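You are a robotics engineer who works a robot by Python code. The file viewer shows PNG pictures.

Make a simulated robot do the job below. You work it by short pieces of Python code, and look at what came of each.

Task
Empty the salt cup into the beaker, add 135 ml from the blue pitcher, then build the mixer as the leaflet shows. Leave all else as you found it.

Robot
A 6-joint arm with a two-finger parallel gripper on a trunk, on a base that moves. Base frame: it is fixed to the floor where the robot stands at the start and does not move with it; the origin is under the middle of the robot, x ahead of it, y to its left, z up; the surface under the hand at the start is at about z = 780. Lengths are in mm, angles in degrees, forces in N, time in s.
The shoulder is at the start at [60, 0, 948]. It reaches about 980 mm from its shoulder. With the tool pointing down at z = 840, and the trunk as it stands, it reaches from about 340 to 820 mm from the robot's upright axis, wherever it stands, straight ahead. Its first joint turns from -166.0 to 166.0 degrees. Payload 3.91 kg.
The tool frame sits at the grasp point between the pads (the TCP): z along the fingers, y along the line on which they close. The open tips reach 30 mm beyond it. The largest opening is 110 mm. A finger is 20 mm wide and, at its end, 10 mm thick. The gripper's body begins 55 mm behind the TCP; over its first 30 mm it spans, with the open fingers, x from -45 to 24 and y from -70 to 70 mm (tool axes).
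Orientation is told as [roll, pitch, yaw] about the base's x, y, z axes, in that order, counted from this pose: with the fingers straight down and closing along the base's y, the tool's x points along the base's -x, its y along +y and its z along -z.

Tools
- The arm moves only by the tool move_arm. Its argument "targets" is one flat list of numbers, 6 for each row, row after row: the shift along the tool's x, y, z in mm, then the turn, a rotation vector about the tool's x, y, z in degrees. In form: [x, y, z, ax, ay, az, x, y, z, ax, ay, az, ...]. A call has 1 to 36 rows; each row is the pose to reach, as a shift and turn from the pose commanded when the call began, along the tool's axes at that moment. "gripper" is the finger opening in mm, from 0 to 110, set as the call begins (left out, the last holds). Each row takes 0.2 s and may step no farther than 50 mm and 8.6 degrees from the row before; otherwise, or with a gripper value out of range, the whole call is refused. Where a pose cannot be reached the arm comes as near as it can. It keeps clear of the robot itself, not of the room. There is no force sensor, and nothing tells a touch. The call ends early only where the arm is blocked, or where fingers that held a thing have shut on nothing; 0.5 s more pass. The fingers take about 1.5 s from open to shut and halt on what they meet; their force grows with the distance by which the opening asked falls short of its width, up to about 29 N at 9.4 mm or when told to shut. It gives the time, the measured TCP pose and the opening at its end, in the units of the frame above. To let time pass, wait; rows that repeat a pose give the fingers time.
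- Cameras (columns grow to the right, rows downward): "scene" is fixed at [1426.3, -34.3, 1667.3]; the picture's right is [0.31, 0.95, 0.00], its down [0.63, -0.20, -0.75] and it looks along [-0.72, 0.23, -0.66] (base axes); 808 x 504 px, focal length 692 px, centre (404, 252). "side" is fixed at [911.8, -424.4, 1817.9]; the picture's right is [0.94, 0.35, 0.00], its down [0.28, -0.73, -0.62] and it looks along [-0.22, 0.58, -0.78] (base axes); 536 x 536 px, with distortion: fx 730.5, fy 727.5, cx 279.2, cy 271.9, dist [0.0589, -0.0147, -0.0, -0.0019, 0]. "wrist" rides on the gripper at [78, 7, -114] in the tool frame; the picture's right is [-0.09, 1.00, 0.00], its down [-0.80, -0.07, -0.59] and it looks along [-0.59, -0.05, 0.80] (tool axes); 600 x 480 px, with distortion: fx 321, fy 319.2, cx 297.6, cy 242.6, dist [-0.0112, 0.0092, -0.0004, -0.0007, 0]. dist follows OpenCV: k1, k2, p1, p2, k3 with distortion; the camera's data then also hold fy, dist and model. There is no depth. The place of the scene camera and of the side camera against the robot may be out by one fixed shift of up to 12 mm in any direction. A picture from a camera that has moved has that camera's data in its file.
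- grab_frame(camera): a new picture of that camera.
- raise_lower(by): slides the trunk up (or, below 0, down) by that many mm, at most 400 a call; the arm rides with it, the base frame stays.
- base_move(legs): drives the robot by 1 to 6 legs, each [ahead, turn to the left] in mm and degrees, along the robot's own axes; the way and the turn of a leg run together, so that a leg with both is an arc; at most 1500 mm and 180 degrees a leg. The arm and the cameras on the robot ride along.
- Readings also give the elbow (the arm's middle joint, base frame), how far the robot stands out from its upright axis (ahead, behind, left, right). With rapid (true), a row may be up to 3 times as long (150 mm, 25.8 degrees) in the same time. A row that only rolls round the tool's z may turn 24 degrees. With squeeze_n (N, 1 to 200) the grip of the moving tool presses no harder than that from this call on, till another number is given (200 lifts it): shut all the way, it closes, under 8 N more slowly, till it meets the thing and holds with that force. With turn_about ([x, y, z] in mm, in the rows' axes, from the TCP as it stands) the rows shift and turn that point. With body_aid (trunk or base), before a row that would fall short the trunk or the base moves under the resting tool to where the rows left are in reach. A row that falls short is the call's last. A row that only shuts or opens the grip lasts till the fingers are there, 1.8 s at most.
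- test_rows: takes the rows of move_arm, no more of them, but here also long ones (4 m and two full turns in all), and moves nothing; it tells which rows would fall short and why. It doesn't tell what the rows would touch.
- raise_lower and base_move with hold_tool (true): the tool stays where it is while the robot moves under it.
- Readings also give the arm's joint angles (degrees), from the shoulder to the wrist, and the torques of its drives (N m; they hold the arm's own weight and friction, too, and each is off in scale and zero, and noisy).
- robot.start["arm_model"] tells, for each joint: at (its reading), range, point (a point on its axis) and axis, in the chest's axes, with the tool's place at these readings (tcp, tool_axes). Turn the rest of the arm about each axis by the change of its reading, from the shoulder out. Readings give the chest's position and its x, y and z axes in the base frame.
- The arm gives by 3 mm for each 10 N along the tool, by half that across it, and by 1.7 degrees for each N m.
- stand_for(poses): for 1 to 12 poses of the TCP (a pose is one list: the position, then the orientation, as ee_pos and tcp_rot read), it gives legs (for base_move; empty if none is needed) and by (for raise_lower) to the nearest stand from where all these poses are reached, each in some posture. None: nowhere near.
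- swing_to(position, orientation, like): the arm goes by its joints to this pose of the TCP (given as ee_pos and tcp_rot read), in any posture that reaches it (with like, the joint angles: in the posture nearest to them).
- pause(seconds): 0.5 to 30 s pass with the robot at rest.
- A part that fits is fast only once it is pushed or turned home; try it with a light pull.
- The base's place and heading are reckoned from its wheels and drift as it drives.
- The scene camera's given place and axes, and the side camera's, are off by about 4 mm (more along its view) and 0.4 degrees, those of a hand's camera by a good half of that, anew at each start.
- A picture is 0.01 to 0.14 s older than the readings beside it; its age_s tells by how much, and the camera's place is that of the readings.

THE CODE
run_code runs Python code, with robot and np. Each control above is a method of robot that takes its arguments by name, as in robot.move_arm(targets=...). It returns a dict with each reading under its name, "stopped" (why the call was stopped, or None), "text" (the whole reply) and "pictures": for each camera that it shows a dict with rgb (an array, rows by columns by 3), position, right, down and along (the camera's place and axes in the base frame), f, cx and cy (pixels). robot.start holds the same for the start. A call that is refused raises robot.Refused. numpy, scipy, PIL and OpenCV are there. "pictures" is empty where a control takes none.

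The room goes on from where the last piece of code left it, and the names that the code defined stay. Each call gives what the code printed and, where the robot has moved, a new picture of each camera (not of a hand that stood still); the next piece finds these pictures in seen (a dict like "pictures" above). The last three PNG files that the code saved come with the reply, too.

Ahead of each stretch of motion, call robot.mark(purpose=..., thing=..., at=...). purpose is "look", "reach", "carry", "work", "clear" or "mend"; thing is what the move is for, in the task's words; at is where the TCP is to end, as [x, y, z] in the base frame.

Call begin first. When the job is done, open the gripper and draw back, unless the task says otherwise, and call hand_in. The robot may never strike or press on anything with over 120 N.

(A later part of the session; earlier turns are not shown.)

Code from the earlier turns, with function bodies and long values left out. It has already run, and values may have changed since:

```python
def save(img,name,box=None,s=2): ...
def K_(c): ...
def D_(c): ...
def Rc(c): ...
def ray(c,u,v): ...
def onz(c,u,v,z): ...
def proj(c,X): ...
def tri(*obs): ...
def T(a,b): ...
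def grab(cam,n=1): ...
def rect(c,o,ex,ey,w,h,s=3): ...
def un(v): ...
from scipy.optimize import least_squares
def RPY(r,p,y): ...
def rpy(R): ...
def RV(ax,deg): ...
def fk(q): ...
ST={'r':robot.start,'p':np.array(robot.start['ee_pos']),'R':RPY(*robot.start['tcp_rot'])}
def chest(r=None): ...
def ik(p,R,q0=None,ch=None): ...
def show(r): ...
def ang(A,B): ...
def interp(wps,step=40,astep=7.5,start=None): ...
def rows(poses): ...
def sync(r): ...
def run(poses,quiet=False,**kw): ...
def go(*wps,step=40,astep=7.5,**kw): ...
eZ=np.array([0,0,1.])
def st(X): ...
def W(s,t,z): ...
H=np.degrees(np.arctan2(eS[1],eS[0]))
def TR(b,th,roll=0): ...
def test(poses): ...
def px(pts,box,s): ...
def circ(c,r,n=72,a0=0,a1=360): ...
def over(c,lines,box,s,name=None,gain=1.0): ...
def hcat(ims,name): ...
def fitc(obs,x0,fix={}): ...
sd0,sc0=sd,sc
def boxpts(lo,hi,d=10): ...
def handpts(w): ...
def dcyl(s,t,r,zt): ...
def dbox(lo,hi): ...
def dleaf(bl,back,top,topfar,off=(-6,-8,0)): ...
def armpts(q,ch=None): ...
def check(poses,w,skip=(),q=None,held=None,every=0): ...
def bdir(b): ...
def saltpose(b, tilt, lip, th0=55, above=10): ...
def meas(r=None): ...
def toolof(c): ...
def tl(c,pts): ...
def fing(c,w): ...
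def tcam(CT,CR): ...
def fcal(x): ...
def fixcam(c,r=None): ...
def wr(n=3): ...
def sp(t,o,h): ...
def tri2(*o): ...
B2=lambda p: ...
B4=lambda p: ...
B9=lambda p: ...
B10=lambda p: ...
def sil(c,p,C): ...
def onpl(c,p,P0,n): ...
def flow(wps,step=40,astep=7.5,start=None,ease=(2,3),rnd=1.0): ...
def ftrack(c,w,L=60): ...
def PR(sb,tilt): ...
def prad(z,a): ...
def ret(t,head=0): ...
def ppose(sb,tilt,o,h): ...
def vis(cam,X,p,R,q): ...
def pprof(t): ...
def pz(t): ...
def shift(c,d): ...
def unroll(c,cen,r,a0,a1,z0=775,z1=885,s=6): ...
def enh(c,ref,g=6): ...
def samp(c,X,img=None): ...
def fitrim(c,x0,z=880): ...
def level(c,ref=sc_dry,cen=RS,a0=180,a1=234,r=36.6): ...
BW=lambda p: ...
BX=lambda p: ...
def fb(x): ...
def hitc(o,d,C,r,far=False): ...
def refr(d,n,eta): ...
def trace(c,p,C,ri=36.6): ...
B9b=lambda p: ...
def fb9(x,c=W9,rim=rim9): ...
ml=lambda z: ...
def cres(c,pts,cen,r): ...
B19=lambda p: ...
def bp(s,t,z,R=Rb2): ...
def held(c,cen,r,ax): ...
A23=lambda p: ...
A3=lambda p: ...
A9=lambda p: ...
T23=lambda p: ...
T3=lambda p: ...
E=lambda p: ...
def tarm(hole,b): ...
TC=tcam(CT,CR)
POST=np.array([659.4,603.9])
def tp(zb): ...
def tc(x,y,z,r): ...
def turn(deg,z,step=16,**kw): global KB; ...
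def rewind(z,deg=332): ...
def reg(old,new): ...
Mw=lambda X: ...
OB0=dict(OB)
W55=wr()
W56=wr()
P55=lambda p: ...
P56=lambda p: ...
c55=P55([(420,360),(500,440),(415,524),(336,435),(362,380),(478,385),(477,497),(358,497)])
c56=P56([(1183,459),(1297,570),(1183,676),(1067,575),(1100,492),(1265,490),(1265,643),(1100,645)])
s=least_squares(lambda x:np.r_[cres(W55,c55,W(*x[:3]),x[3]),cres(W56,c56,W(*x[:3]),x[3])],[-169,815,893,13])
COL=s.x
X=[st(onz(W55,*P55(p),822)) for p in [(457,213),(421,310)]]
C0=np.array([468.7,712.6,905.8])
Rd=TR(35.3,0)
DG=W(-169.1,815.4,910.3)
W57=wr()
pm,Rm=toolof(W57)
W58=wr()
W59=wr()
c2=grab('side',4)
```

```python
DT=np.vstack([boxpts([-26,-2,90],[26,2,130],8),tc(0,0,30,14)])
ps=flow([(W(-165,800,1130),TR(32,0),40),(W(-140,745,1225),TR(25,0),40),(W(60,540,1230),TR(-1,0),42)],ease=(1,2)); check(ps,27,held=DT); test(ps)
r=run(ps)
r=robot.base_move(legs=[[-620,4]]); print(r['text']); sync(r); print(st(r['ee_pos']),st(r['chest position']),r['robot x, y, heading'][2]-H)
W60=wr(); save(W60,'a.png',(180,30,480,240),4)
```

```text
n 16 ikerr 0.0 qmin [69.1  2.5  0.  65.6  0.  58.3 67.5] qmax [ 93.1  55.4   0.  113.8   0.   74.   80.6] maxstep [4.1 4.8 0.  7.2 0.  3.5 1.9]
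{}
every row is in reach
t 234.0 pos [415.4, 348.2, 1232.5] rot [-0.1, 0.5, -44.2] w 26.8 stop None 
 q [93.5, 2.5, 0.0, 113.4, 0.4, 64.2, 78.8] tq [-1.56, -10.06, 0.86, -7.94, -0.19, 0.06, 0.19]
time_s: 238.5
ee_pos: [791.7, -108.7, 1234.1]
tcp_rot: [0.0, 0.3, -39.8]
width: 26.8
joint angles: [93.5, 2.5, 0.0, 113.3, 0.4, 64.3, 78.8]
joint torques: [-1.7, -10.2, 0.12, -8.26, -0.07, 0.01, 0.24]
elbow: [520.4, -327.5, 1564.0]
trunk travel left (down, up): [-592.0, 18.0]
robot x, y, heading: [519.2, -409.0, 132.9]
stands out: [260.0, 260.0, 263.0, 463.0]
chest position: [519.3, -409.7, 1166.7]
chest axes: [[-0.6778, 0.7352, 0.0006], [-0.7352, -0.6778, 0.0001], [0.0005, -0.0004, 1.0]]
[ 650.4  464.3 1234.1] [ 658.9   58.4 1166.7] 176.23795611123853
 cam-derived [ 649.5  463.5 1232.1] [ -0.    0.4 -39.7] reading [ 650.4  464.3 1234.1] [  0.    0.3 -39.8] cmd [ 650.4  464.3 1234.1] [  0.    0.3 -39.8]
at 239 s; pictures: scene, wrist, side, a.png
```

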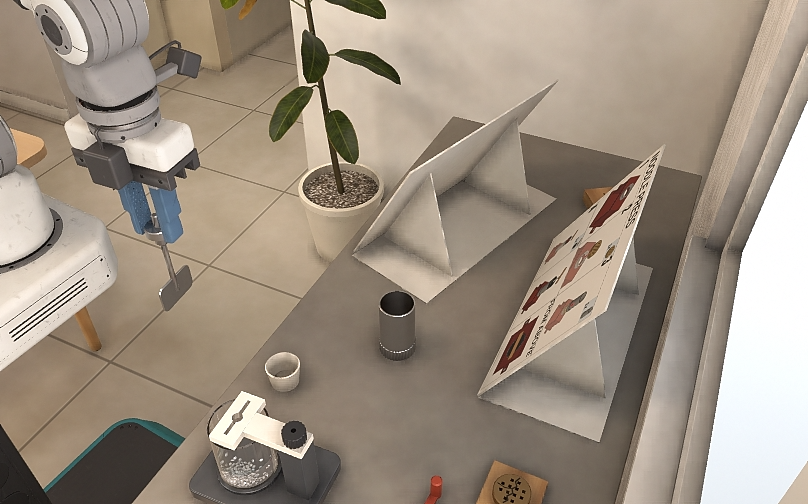

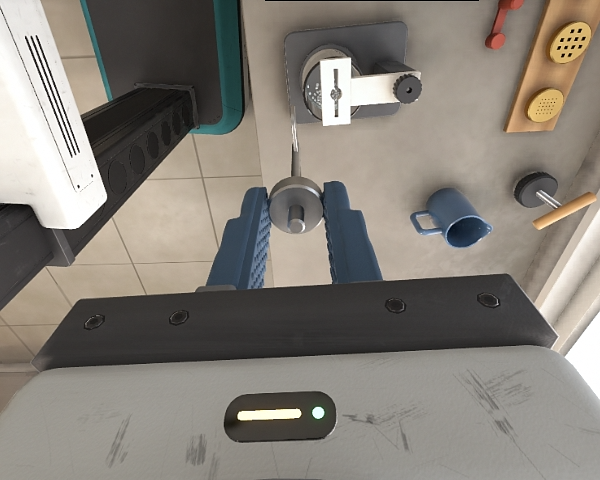

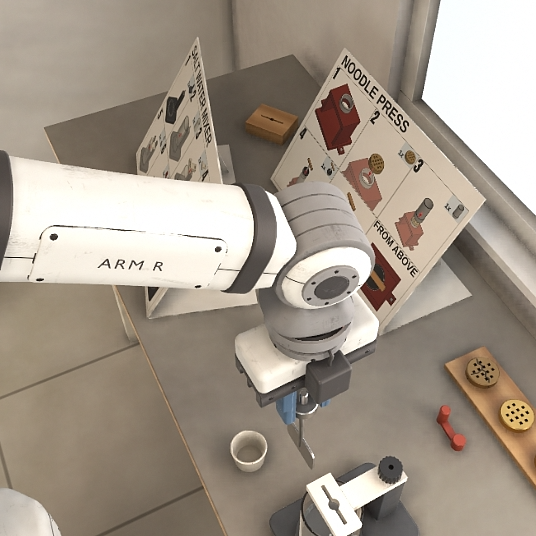

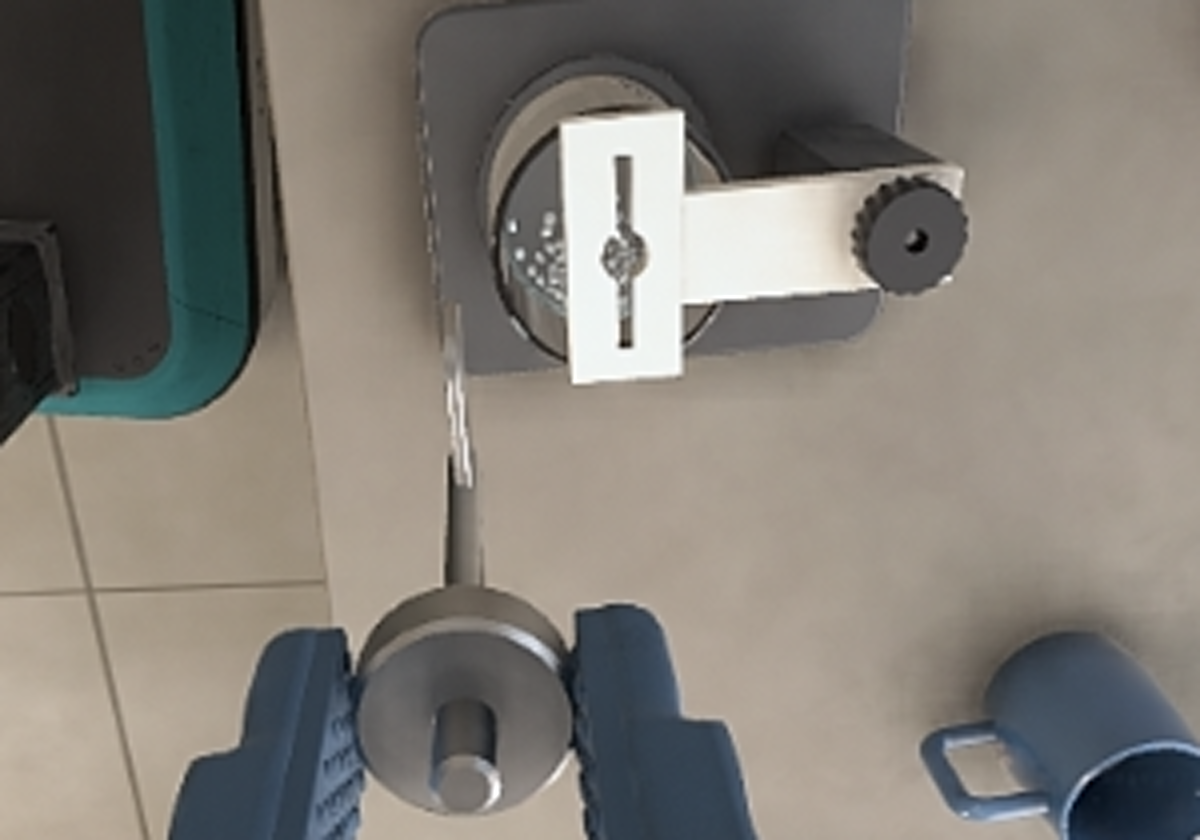

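```python
def fitT(c,obs,x0,zsig=1.5):
    def f(x):
        u=bdir(x[3]); v=bdir(x[3]-90); B=W(*x[:3])
        return np.r_[np.concatenate([(proj(c,B+u*y+v*xx)-p)/.4 for (xx,y),p in obs]),(x[2]-914.5)/zsig]
    s=least_squares(f,x0); print(s.x,s.fun); return s.x
Q=lambda p:px(p,(180,30),4)
BORE=fitT(W60,[((-38,-18),Q((561,123))),((-38,18),Q((683,111))),((38,18),Q((682,376))),((38,-18),Q((571,384))),((-28,0),Q((623,156))),((28,0),Q((626,348)))],[655,505,915,94])
print(st(onz(W60,*Q((916,240)),932.5)))
old=np.array([[664,519.5,0],[659.4,603.9,0]]); new=np.array([BORE[:3],st(W(*BORE[:3])+bdir(BORE[3])*84.5)]); M2=reg(old,new); M2i=reg(new,old)
OB={k:(lambda X,f=f:f(M2i(X))) for k,f in OB0.items()}; OB['knob']=lambda X:dcyl(*POST,16,933)(M2i(X))
c1=grab('scene',4); c2=grab('side',4)
# place the fixed cameras in the present frame through the bore
def refix(c,pix,X):
    o,d=ray(c,*pix); Y=o+d*((X-o)@d); return X-Y
Xb,e=tri((c1,237.2,417.3),(c2,334.3,505.5)); print(st(Xb),e); OFF2=W(*BORE[:3])-Xb
blade=np.array([[-25,0,92],[25,0,92],[25,0,127],[-25,0,127],[-25,0,92]])
ov=lambda c:[tl(c,blade),tl(c,tc(0,0,21.5,13.8)),tl(c,[[0,0,7],[0,0,127]])]
hcat([over(shift(c1,OFF2),ov(W60),(120,190,220,320),7),over(shift(c2,OFF2),ov(W60),(270,385,350,480),9)],'a.png')
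```

```text
[655.7 511.8 914.8  93.8] [-0.   0.2  0.3  0.3 -0.4 -0.6  0.4  0.2 -0.2 -0.4 -0.1  0.2  0.2]
[649.4 596.3 932.5]
[ -2.4 -15.3   0.7] [ 0. -0. -0.  0.]
[ 2.6 15.2 -0.7] [-0.  0.  0. -0.]
[675.9 530.1 917. ] [1.7, 1.7]
at 239 s; pictures: a.png
```

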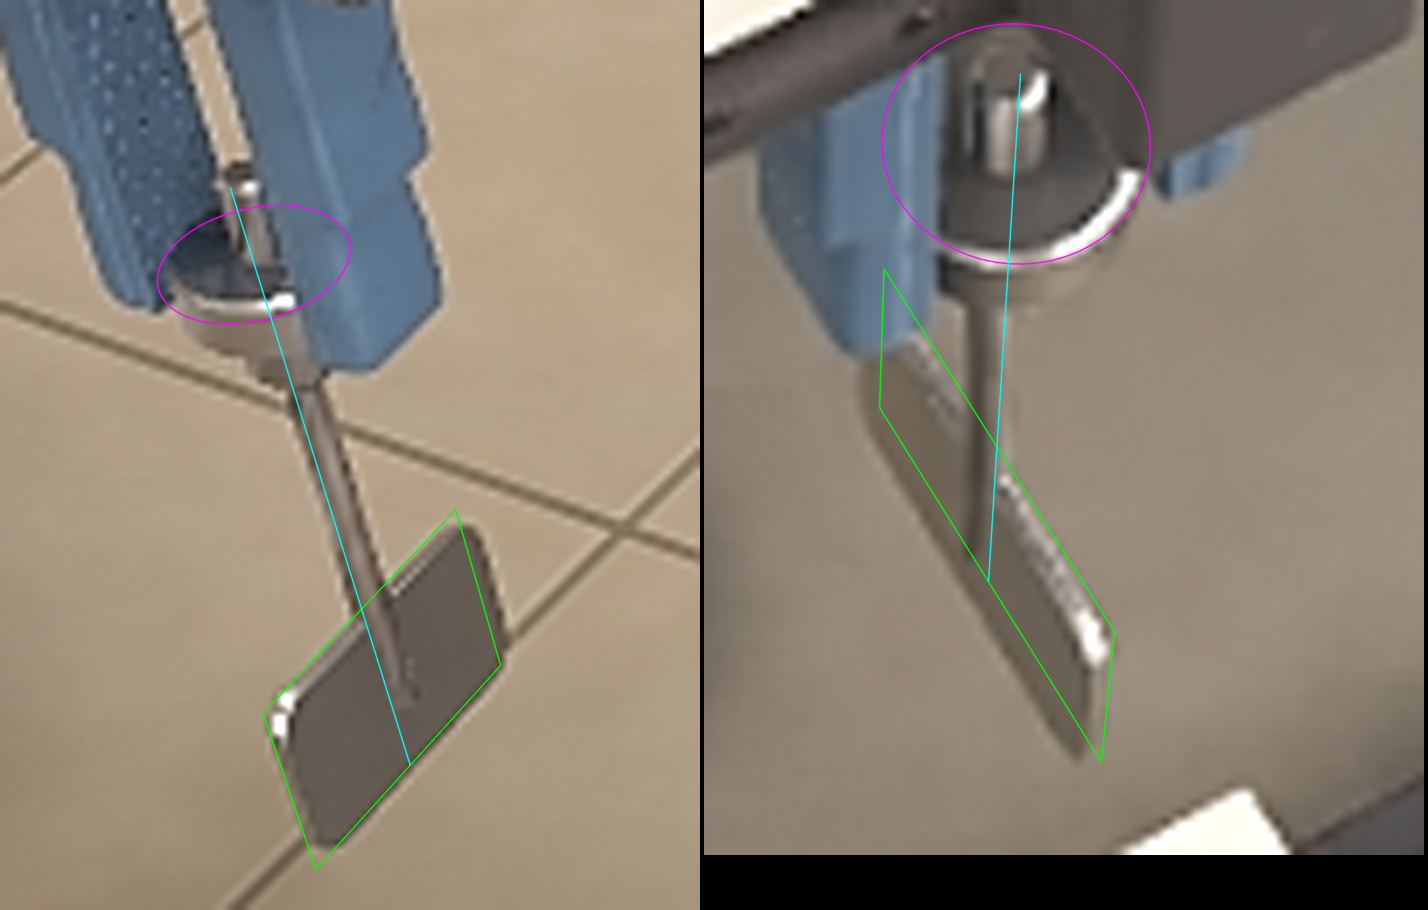

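```python
Rd2=TR(BORE[3]-90,0); D0=W(*BORE[:2],1050)
robot.mark(purpose='carry',thing='mixer paddle',at=list(W(*BORE[:2],946)))
ps=flow([(D0+eZ*30,Rd2,35),(D0,Rd2,10)],ease=(1,2)); check(ps,27,held=DT)
r=run(ps); W61=wr(); c1=grab('scene',4); c2=grab('side',4)
hole=W(*BORE[:3])+bdir(BORE[3])*84.5
hcat([over(W61,[tarm(hole,BORE[3])[2],tl(W61,[[26,0,127],[-26,0,127]]),tl(W61,[[26,0,92],[0,0,92]])],(265,85,330,185),9),over(W61,[],(265,85,330,185),9)],'a.png')
hcat([over(c1,[],(200,360,280,460),9),over(c2,[],(295,450,375,536),9)],'b.png')
```

```text
n 10 ikerr 0.0 qmin [ 93.2   3.7   0.  113.8  -0.1  38.7  79. ] qmax [ 93.4  23.1   0.  118.2   0.3  62.5  79.1] maxstep [0.1 3.7 0.  1.4 0.1 4.6 0. ]
{('T', 'held'): (4.0, 9), ('beaker', 'held'): (19.0, 9), ('T2', 'held'): (18.1, 9)}
t 240.8 pos [824.5, -78.8, 1049.2] rot [0.0, 0.3, -39.8] w 26.8 stop None 
 q [93.3, 23.1, 0.0, 118.5, 0.5, 38.5, 78.7] tq [-1.59, -15.51, 0.89, -6.42, -0.16, -0.11, 0.24]
 cam-derived [ 653.7  508.7 1047.6] [  0.1   0.3 -39.9] reading [ 653.8  508.5 1049.2] [  0.    0.3 -39.8] cmd [ 655.7  511.8 1050. ] [  0.    0.  -39.6]
at 241 s; pictures: scene, wrist, side, a.png, b.png
```

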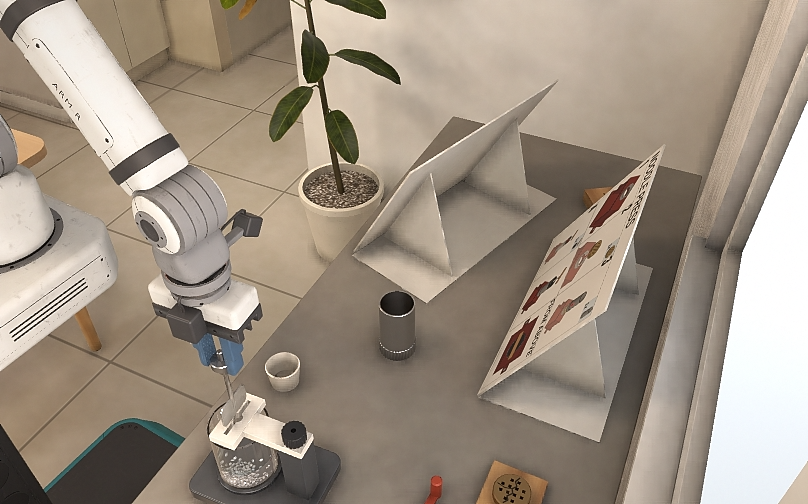

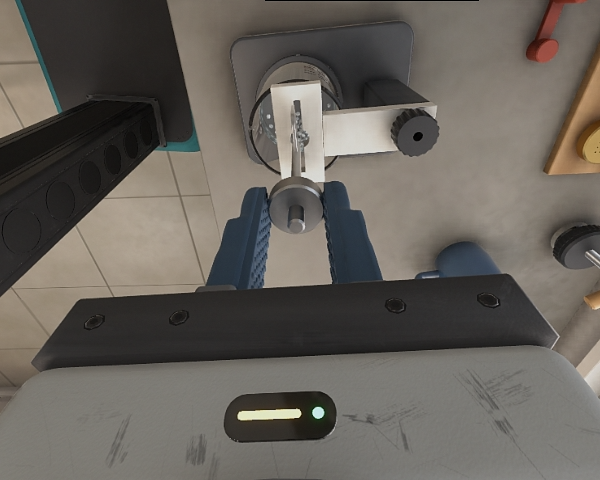

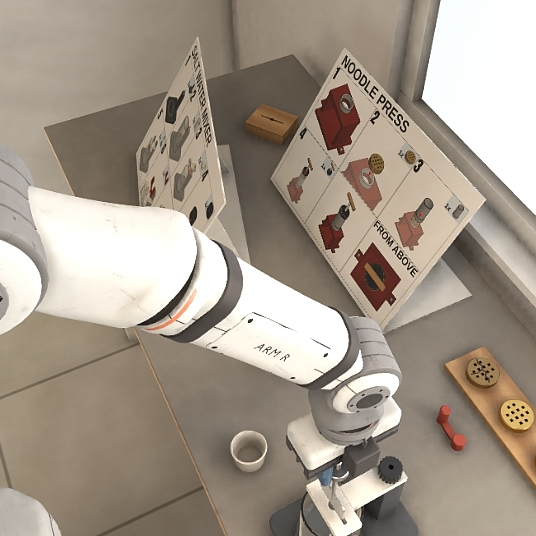

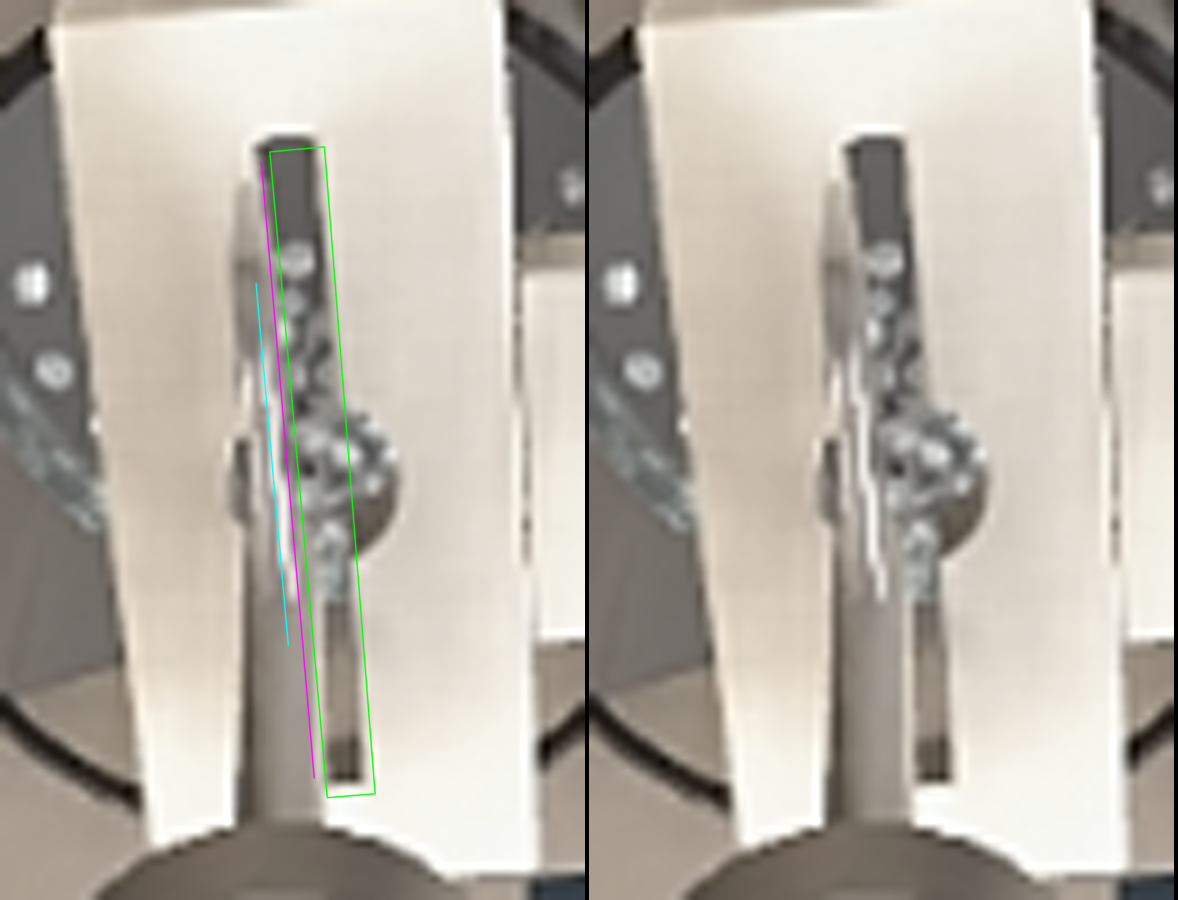

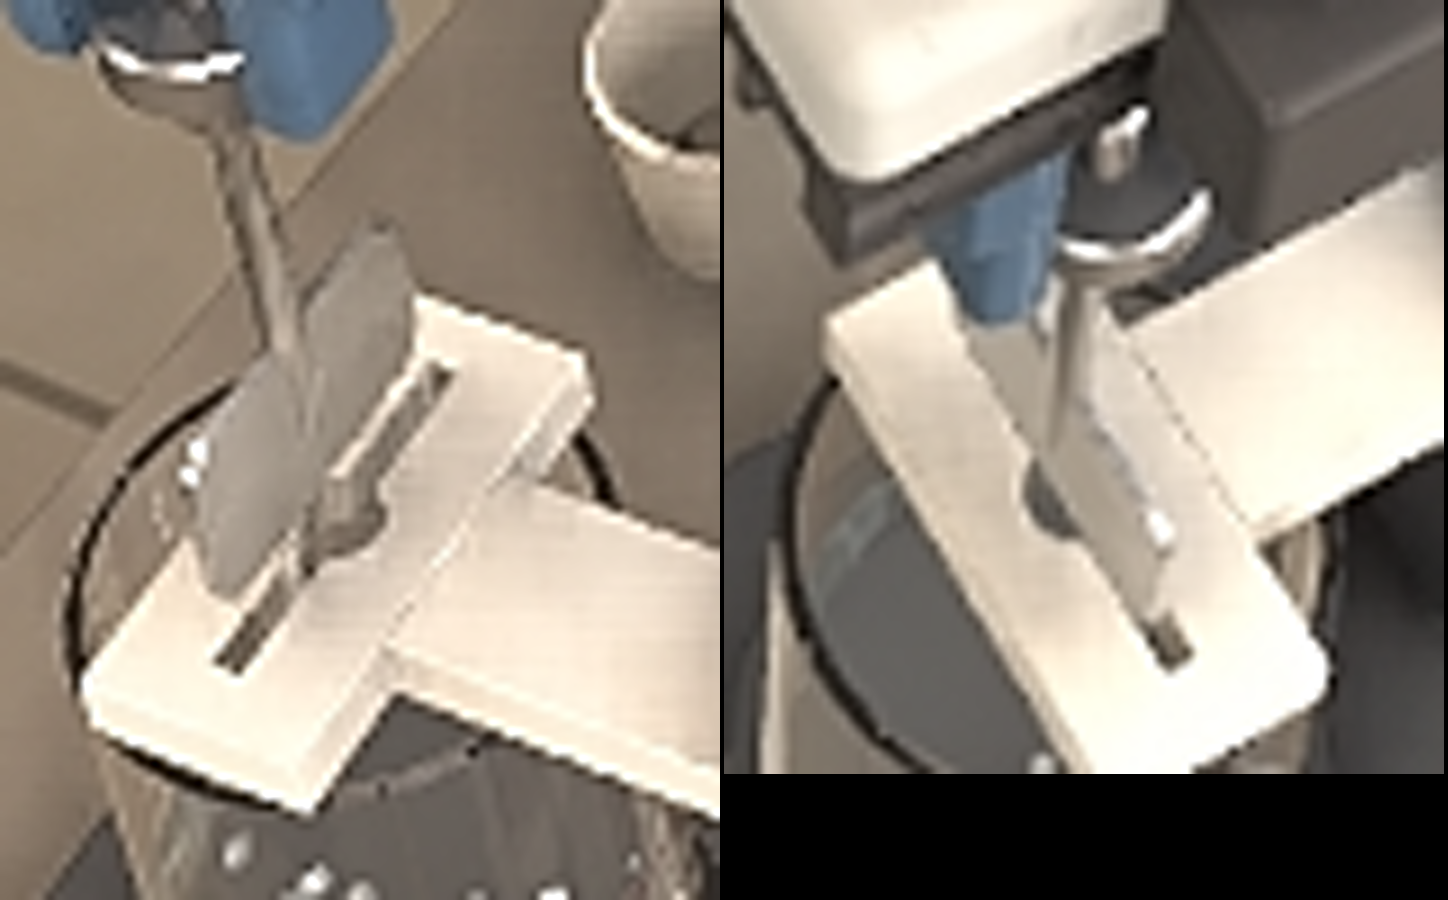

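```python
S=lambda p:px(p,(265,85),9)
sa,sb_=onz(TC,*S((287,138)),133.6),onz(TC,*S((346,781)),133.6); print('slot',sa,sb_,(sa+sb_)/2,np.degrees(np.arctan2(*(sa-sb_)[[1,0]])))
print('tip',onz(TC,*S((245,181)),125),onz(TC,*px((265,226),(240,60),5),125))
print('top',[onz(TC,*px(p,(240,60),5),95) for p in [(265,290),(277,455)]],'shaft',[onz(TC,*S(p),z) for p,z in [((281,640),90),((287,800),55)]])
d=np.array([(sa+sb_)[0]/2-0.3,(sa+sb_)[1]/2-onz(TC,*S((245,181)),125)[1],0]); print(d)
```

```text
slot [ 26.1   2.1 133.6] [-29.5   2.7 133.6] [ -1.7   2.4 133.6] -0.6798020289244807
tip [ 25.1  -1.3 125. ] [ 24.9  -0.7 125. ]
top [array([24.3, -0.4, 95. ]), array([ 2.9, -0.8, 95. ])] shaft [array([ 1.2, -0.4, 90. ]), array([ 4.3,  0.4, 55. ])]
[-2.   3.7  0. ]
at 241 s; pictures: none, as the robot has not moved
```

```python
D1=D0+Rd2@np.array([-1.7,3.0,0]); Rd2=TR(BORE[3]-90+.6,0)
r=go((D1-eZ*1,Rd2,2),(D1-eZ*4,Rd2,1.6)); W62=wr(); c1=grab('scene',4); c2=grab('side',4)
hcat([over(W62,[tl(W62,[[28,-2.9,130],[28,1.5,130],[-28,1.5,130],[-28,-2.9,130],[28,-2.9,130]])],(265,85,330,185),9),over(W62,[],(265,85,330,185),9)],'a.png')
hcat([over(c1,[],(200,360,280,460),9),over(c2,[],(295,450,375,536),9)],'b.png')
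```

```text
t 241.9 pos [831.6, -75.9, 1045.9] rot [0.1, -0.1, -38.8] w 26.8 stop None 
 q [93.3, 23.9, 0.0, 118.0, -0.1, 38.0, 78.2] tq [-1.29, -16.22, 0.83, -5.58, -0.08, -0.07, 0.12]
 cam-derived [ 655.6  513.5 1043.6] [  0.2  -0.2 -38.7] reading [ 656.9  515.5 1045.9] [  0.1  -0.1 -38.8] cmd [ 657.2  514.9 1046. ] [  0.   0. -39.]
at 242 s; pictures: scene, wrist, side, a.png, b.png
```

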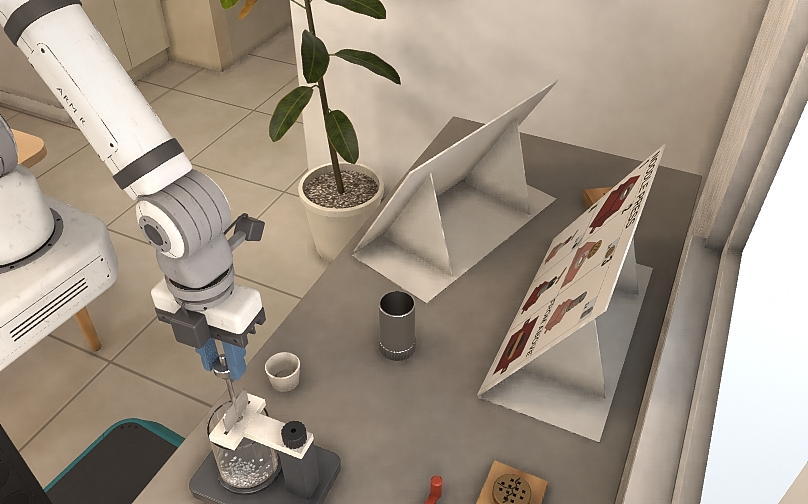

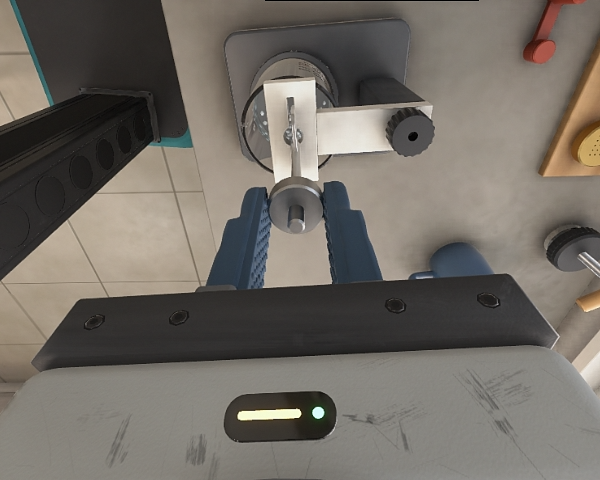

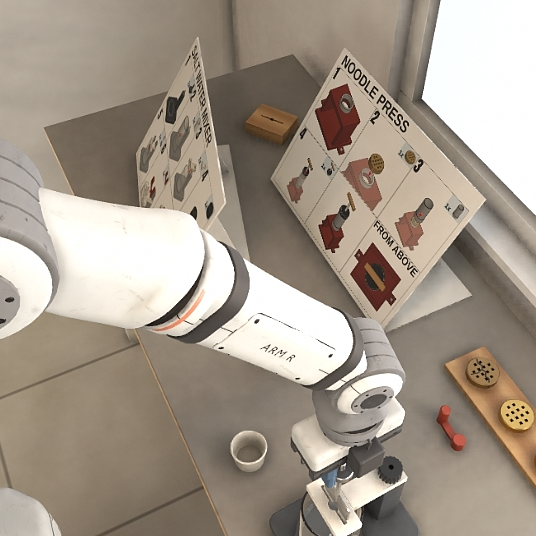

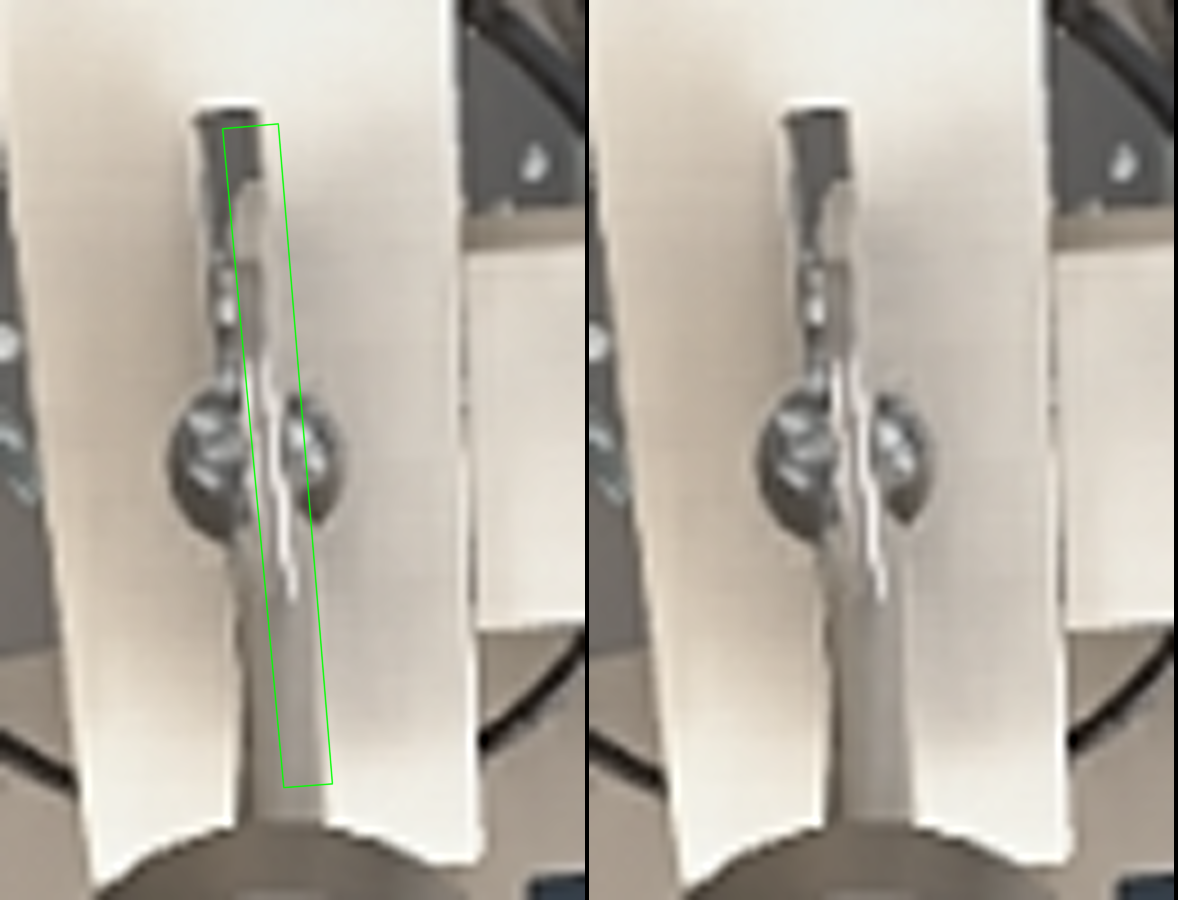

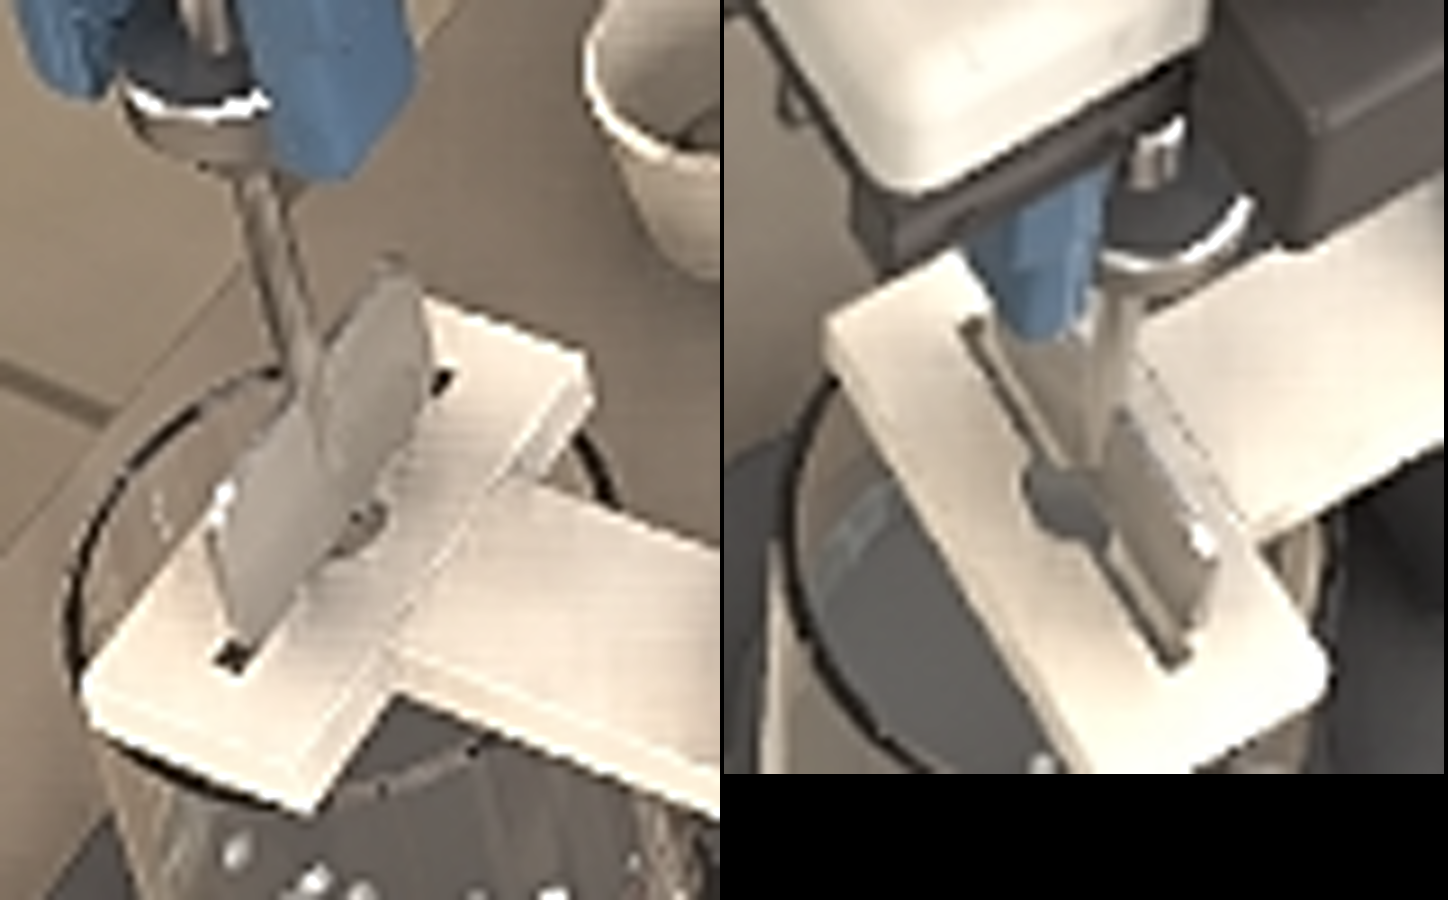

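```python
D1=ST['p']+Rd2@np.array([0.6,-1.2,0])
r=go((D1-eZ*1,Rd2,1)); W63=wr(); c1=grab('scene',4); c2=grab('side',4)
def slotview(Wc,z):
    hcat([over(Wc,[tl(Wc,[[28,-2.9,z],[28,1.5,z],[-28,1.5,z],[-28,-2.9,z],[28,-2.9,z]])],(270,85,320,175),8),over(c1,[],(205,360,275,460),8),over(c2,[],(300,450,370,536),8)],'a.png')
slotview(W63,129)
```

```text
t 242.5 pos [830.3, -75.9, 1043.9] rot [0.1, -0.1, -38.8] w 26.8 stop None 
 q [93.2, 23.9, 0.0, 118.1, -0.1, 37.9, 78.3] tq [-1.62, -15.84, 0.11, -5.59, -0.29, -0.02, 0.27]
 cam-derived [ 653.4  514.1 1042.6] [  0.3  -0.1 -38.8] reading [ 656.   514.6 1043.9] [  0.1  -0.1 -38.8] cmd [ 656.7  513.6 1045. ] [  0.   0. -39.]
at 243 s; pictures: scene, wrist, side, a.png
```

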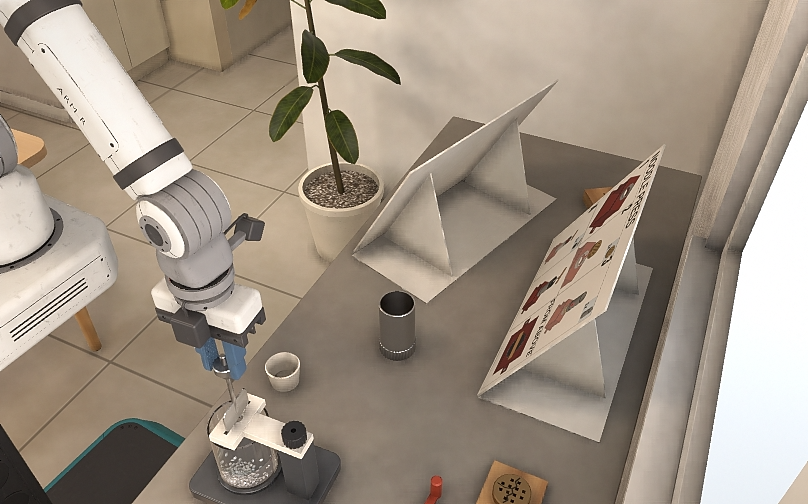

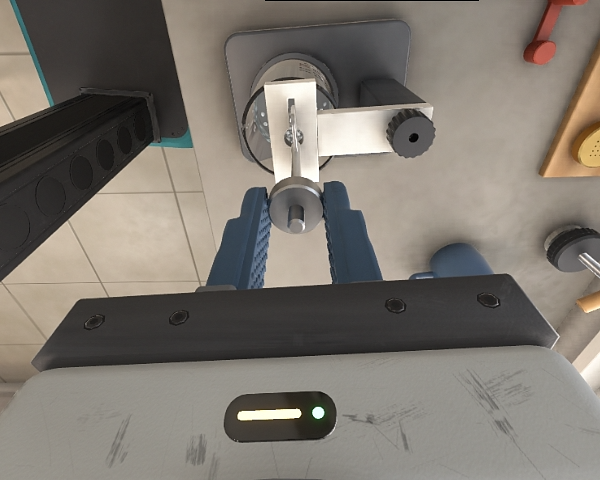

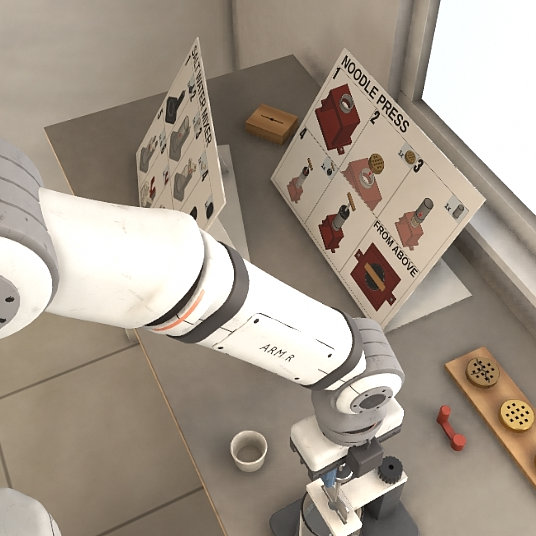

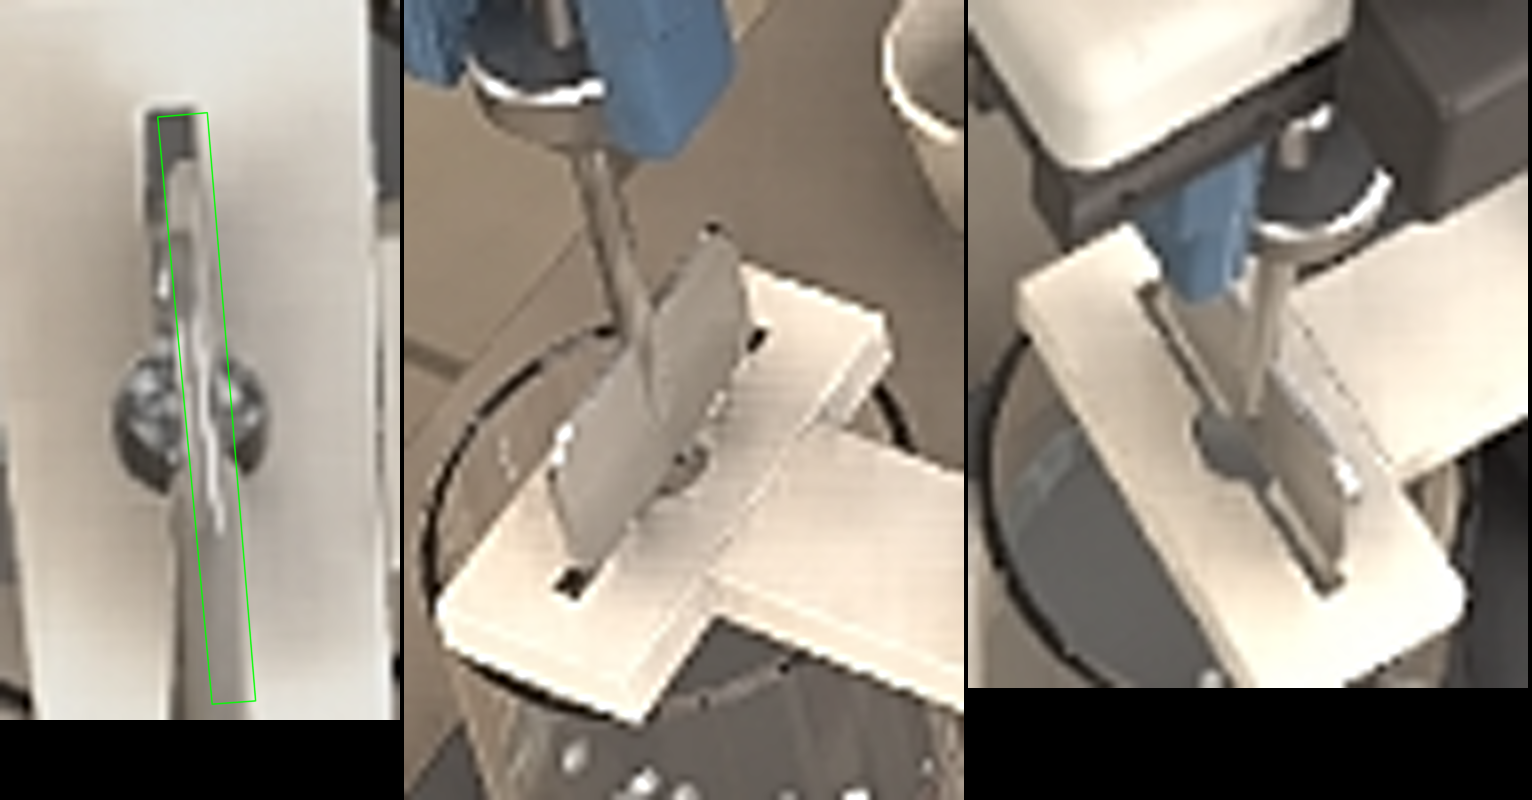

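```python
D1=ST['p']+Rd2@np.array([0.1,-0.9,0])
robot.mark(purpose='work',thing='mixer paddle',at=list(W(*BORE[:2],946)))
r=go((D1-eZ*.5,Rd2,2),(D1-eZ*6,Rd2,1.4)); W64=wr(); c1=grab('scene',4); c2=grab('side',4)
slotview(W64,123)
```

```text
t 244.0 pos [828.8, -76.8, 1037.2] rot [0.1, -0.1, -38.8] w 26.8 stop None 
 q [93.2, 24.4, 0.0, 118.6, -0.1, 36.9, 78.3] tq [-1.36, -15.41, 0.75, -5.99, -0.11, -0.09, 0.24]
 cam-derived [ 653.9  510.5 1037.8] [  0.1  -0.1 -38.8] reading [ 655.5  512.9 1037.2] [  0.1  -0.1 -38.8] cmd [ 656.6  512.7 1039. ] [  0.   0. -39.]
at 244 s; pictures: scene, wrist, side, a.png
```

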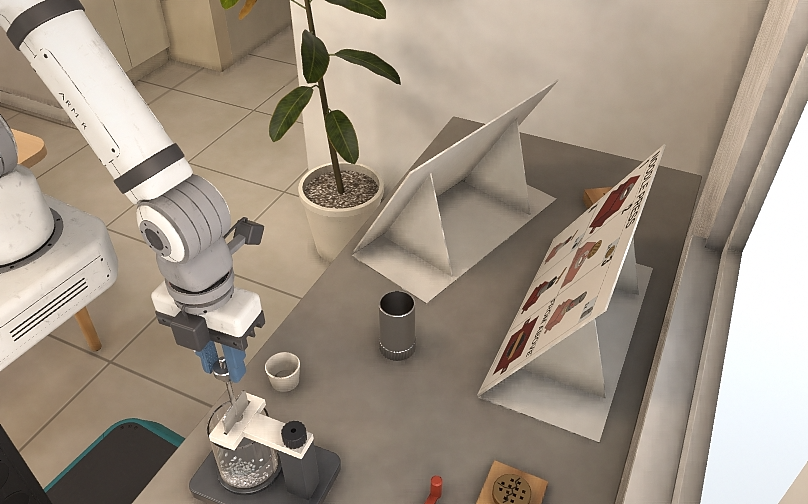

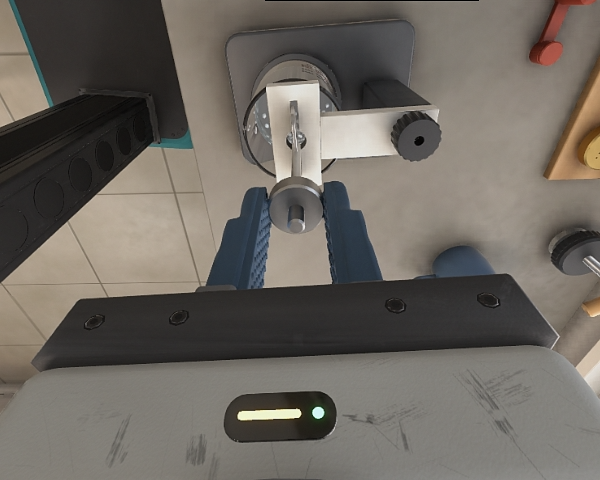

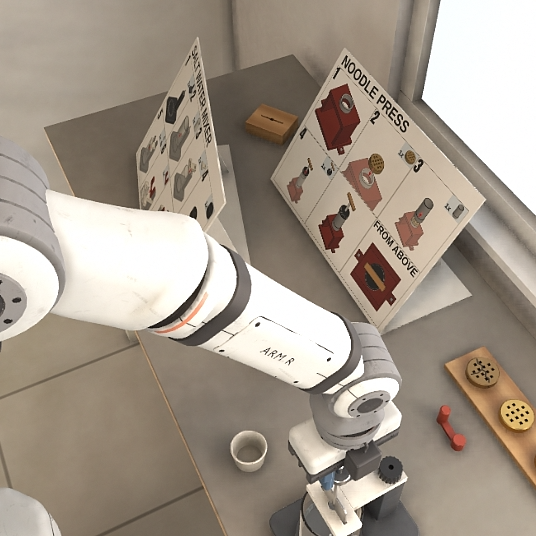

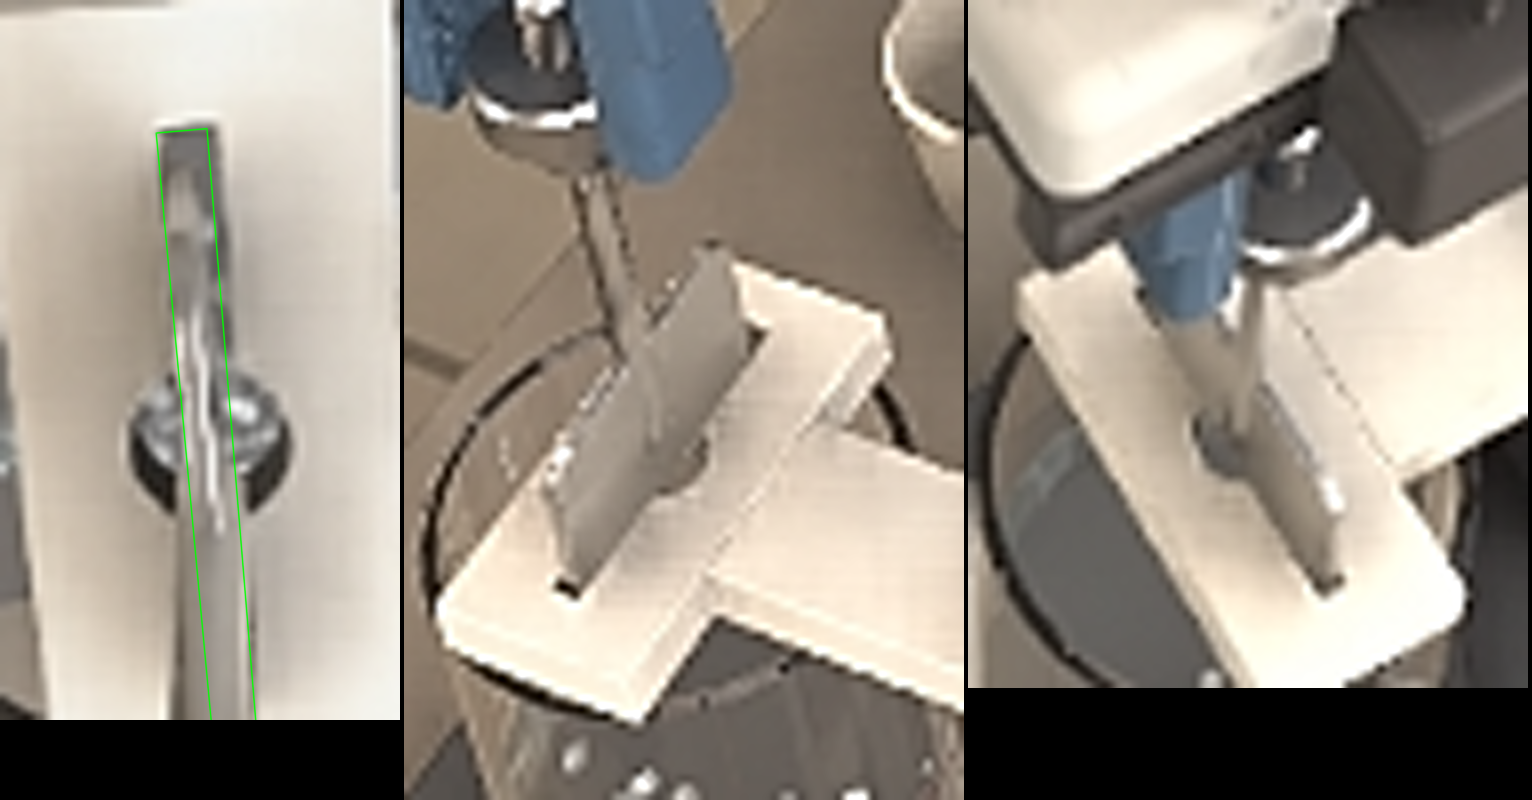

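```python
D2=ST['p']+Rd2@np.array([0,0.2,0]); D2[2]=965
r=run(flow([(ST['p']-eZ*12,Rd2,4),(D2,Rd2,8)],ease=(1,2))); W65=wr(); c1=grab('scene',4); c2=grab('side',4)
def headT(z): return [np.array([[38,-18,z],[38,18,z],[-38,18,z],[-38,-18,z],[38,-18,z]]),np.array([[28,-2.4,z],[28,2.4,z],[-28,2.4,z],[-28,-2.4,z],[28,-2.4,z]])]
def slotview(Wc,z):
    hcat([over(Wc,[tl(Wc,x) for x in headT(z)],(245,90,350,250),5),over(c1,[],(200,380,290,495),7),over(c2,[],(300,450,370,536),7)],'a.png')
slotview(W65,toolof(W65)[0][2]-914.8)
```

```text
t 246.8 pos [828.1, -78.9, 964.7] rot [0.1, -0.1, -38.8] w 26.8 stop None 
 q [93.3, 33.0, 0.0, 119.8, -0.1, 27.1, 78.3] tq [-1.66, -17.48, -0.09, -5.1, -0.14, -0.02, 0.28]
 cam-derived [655.8 511.  963.9] [  0.2  -0.1 -38.8] reading [656.4 510.9 964.7] [  0.1  -0.1 -38.8] cmd [656.6 512.9 965. ] [  0.   0. -39.]
at 247 s; pictures: scene, wrist, side, a.png
```

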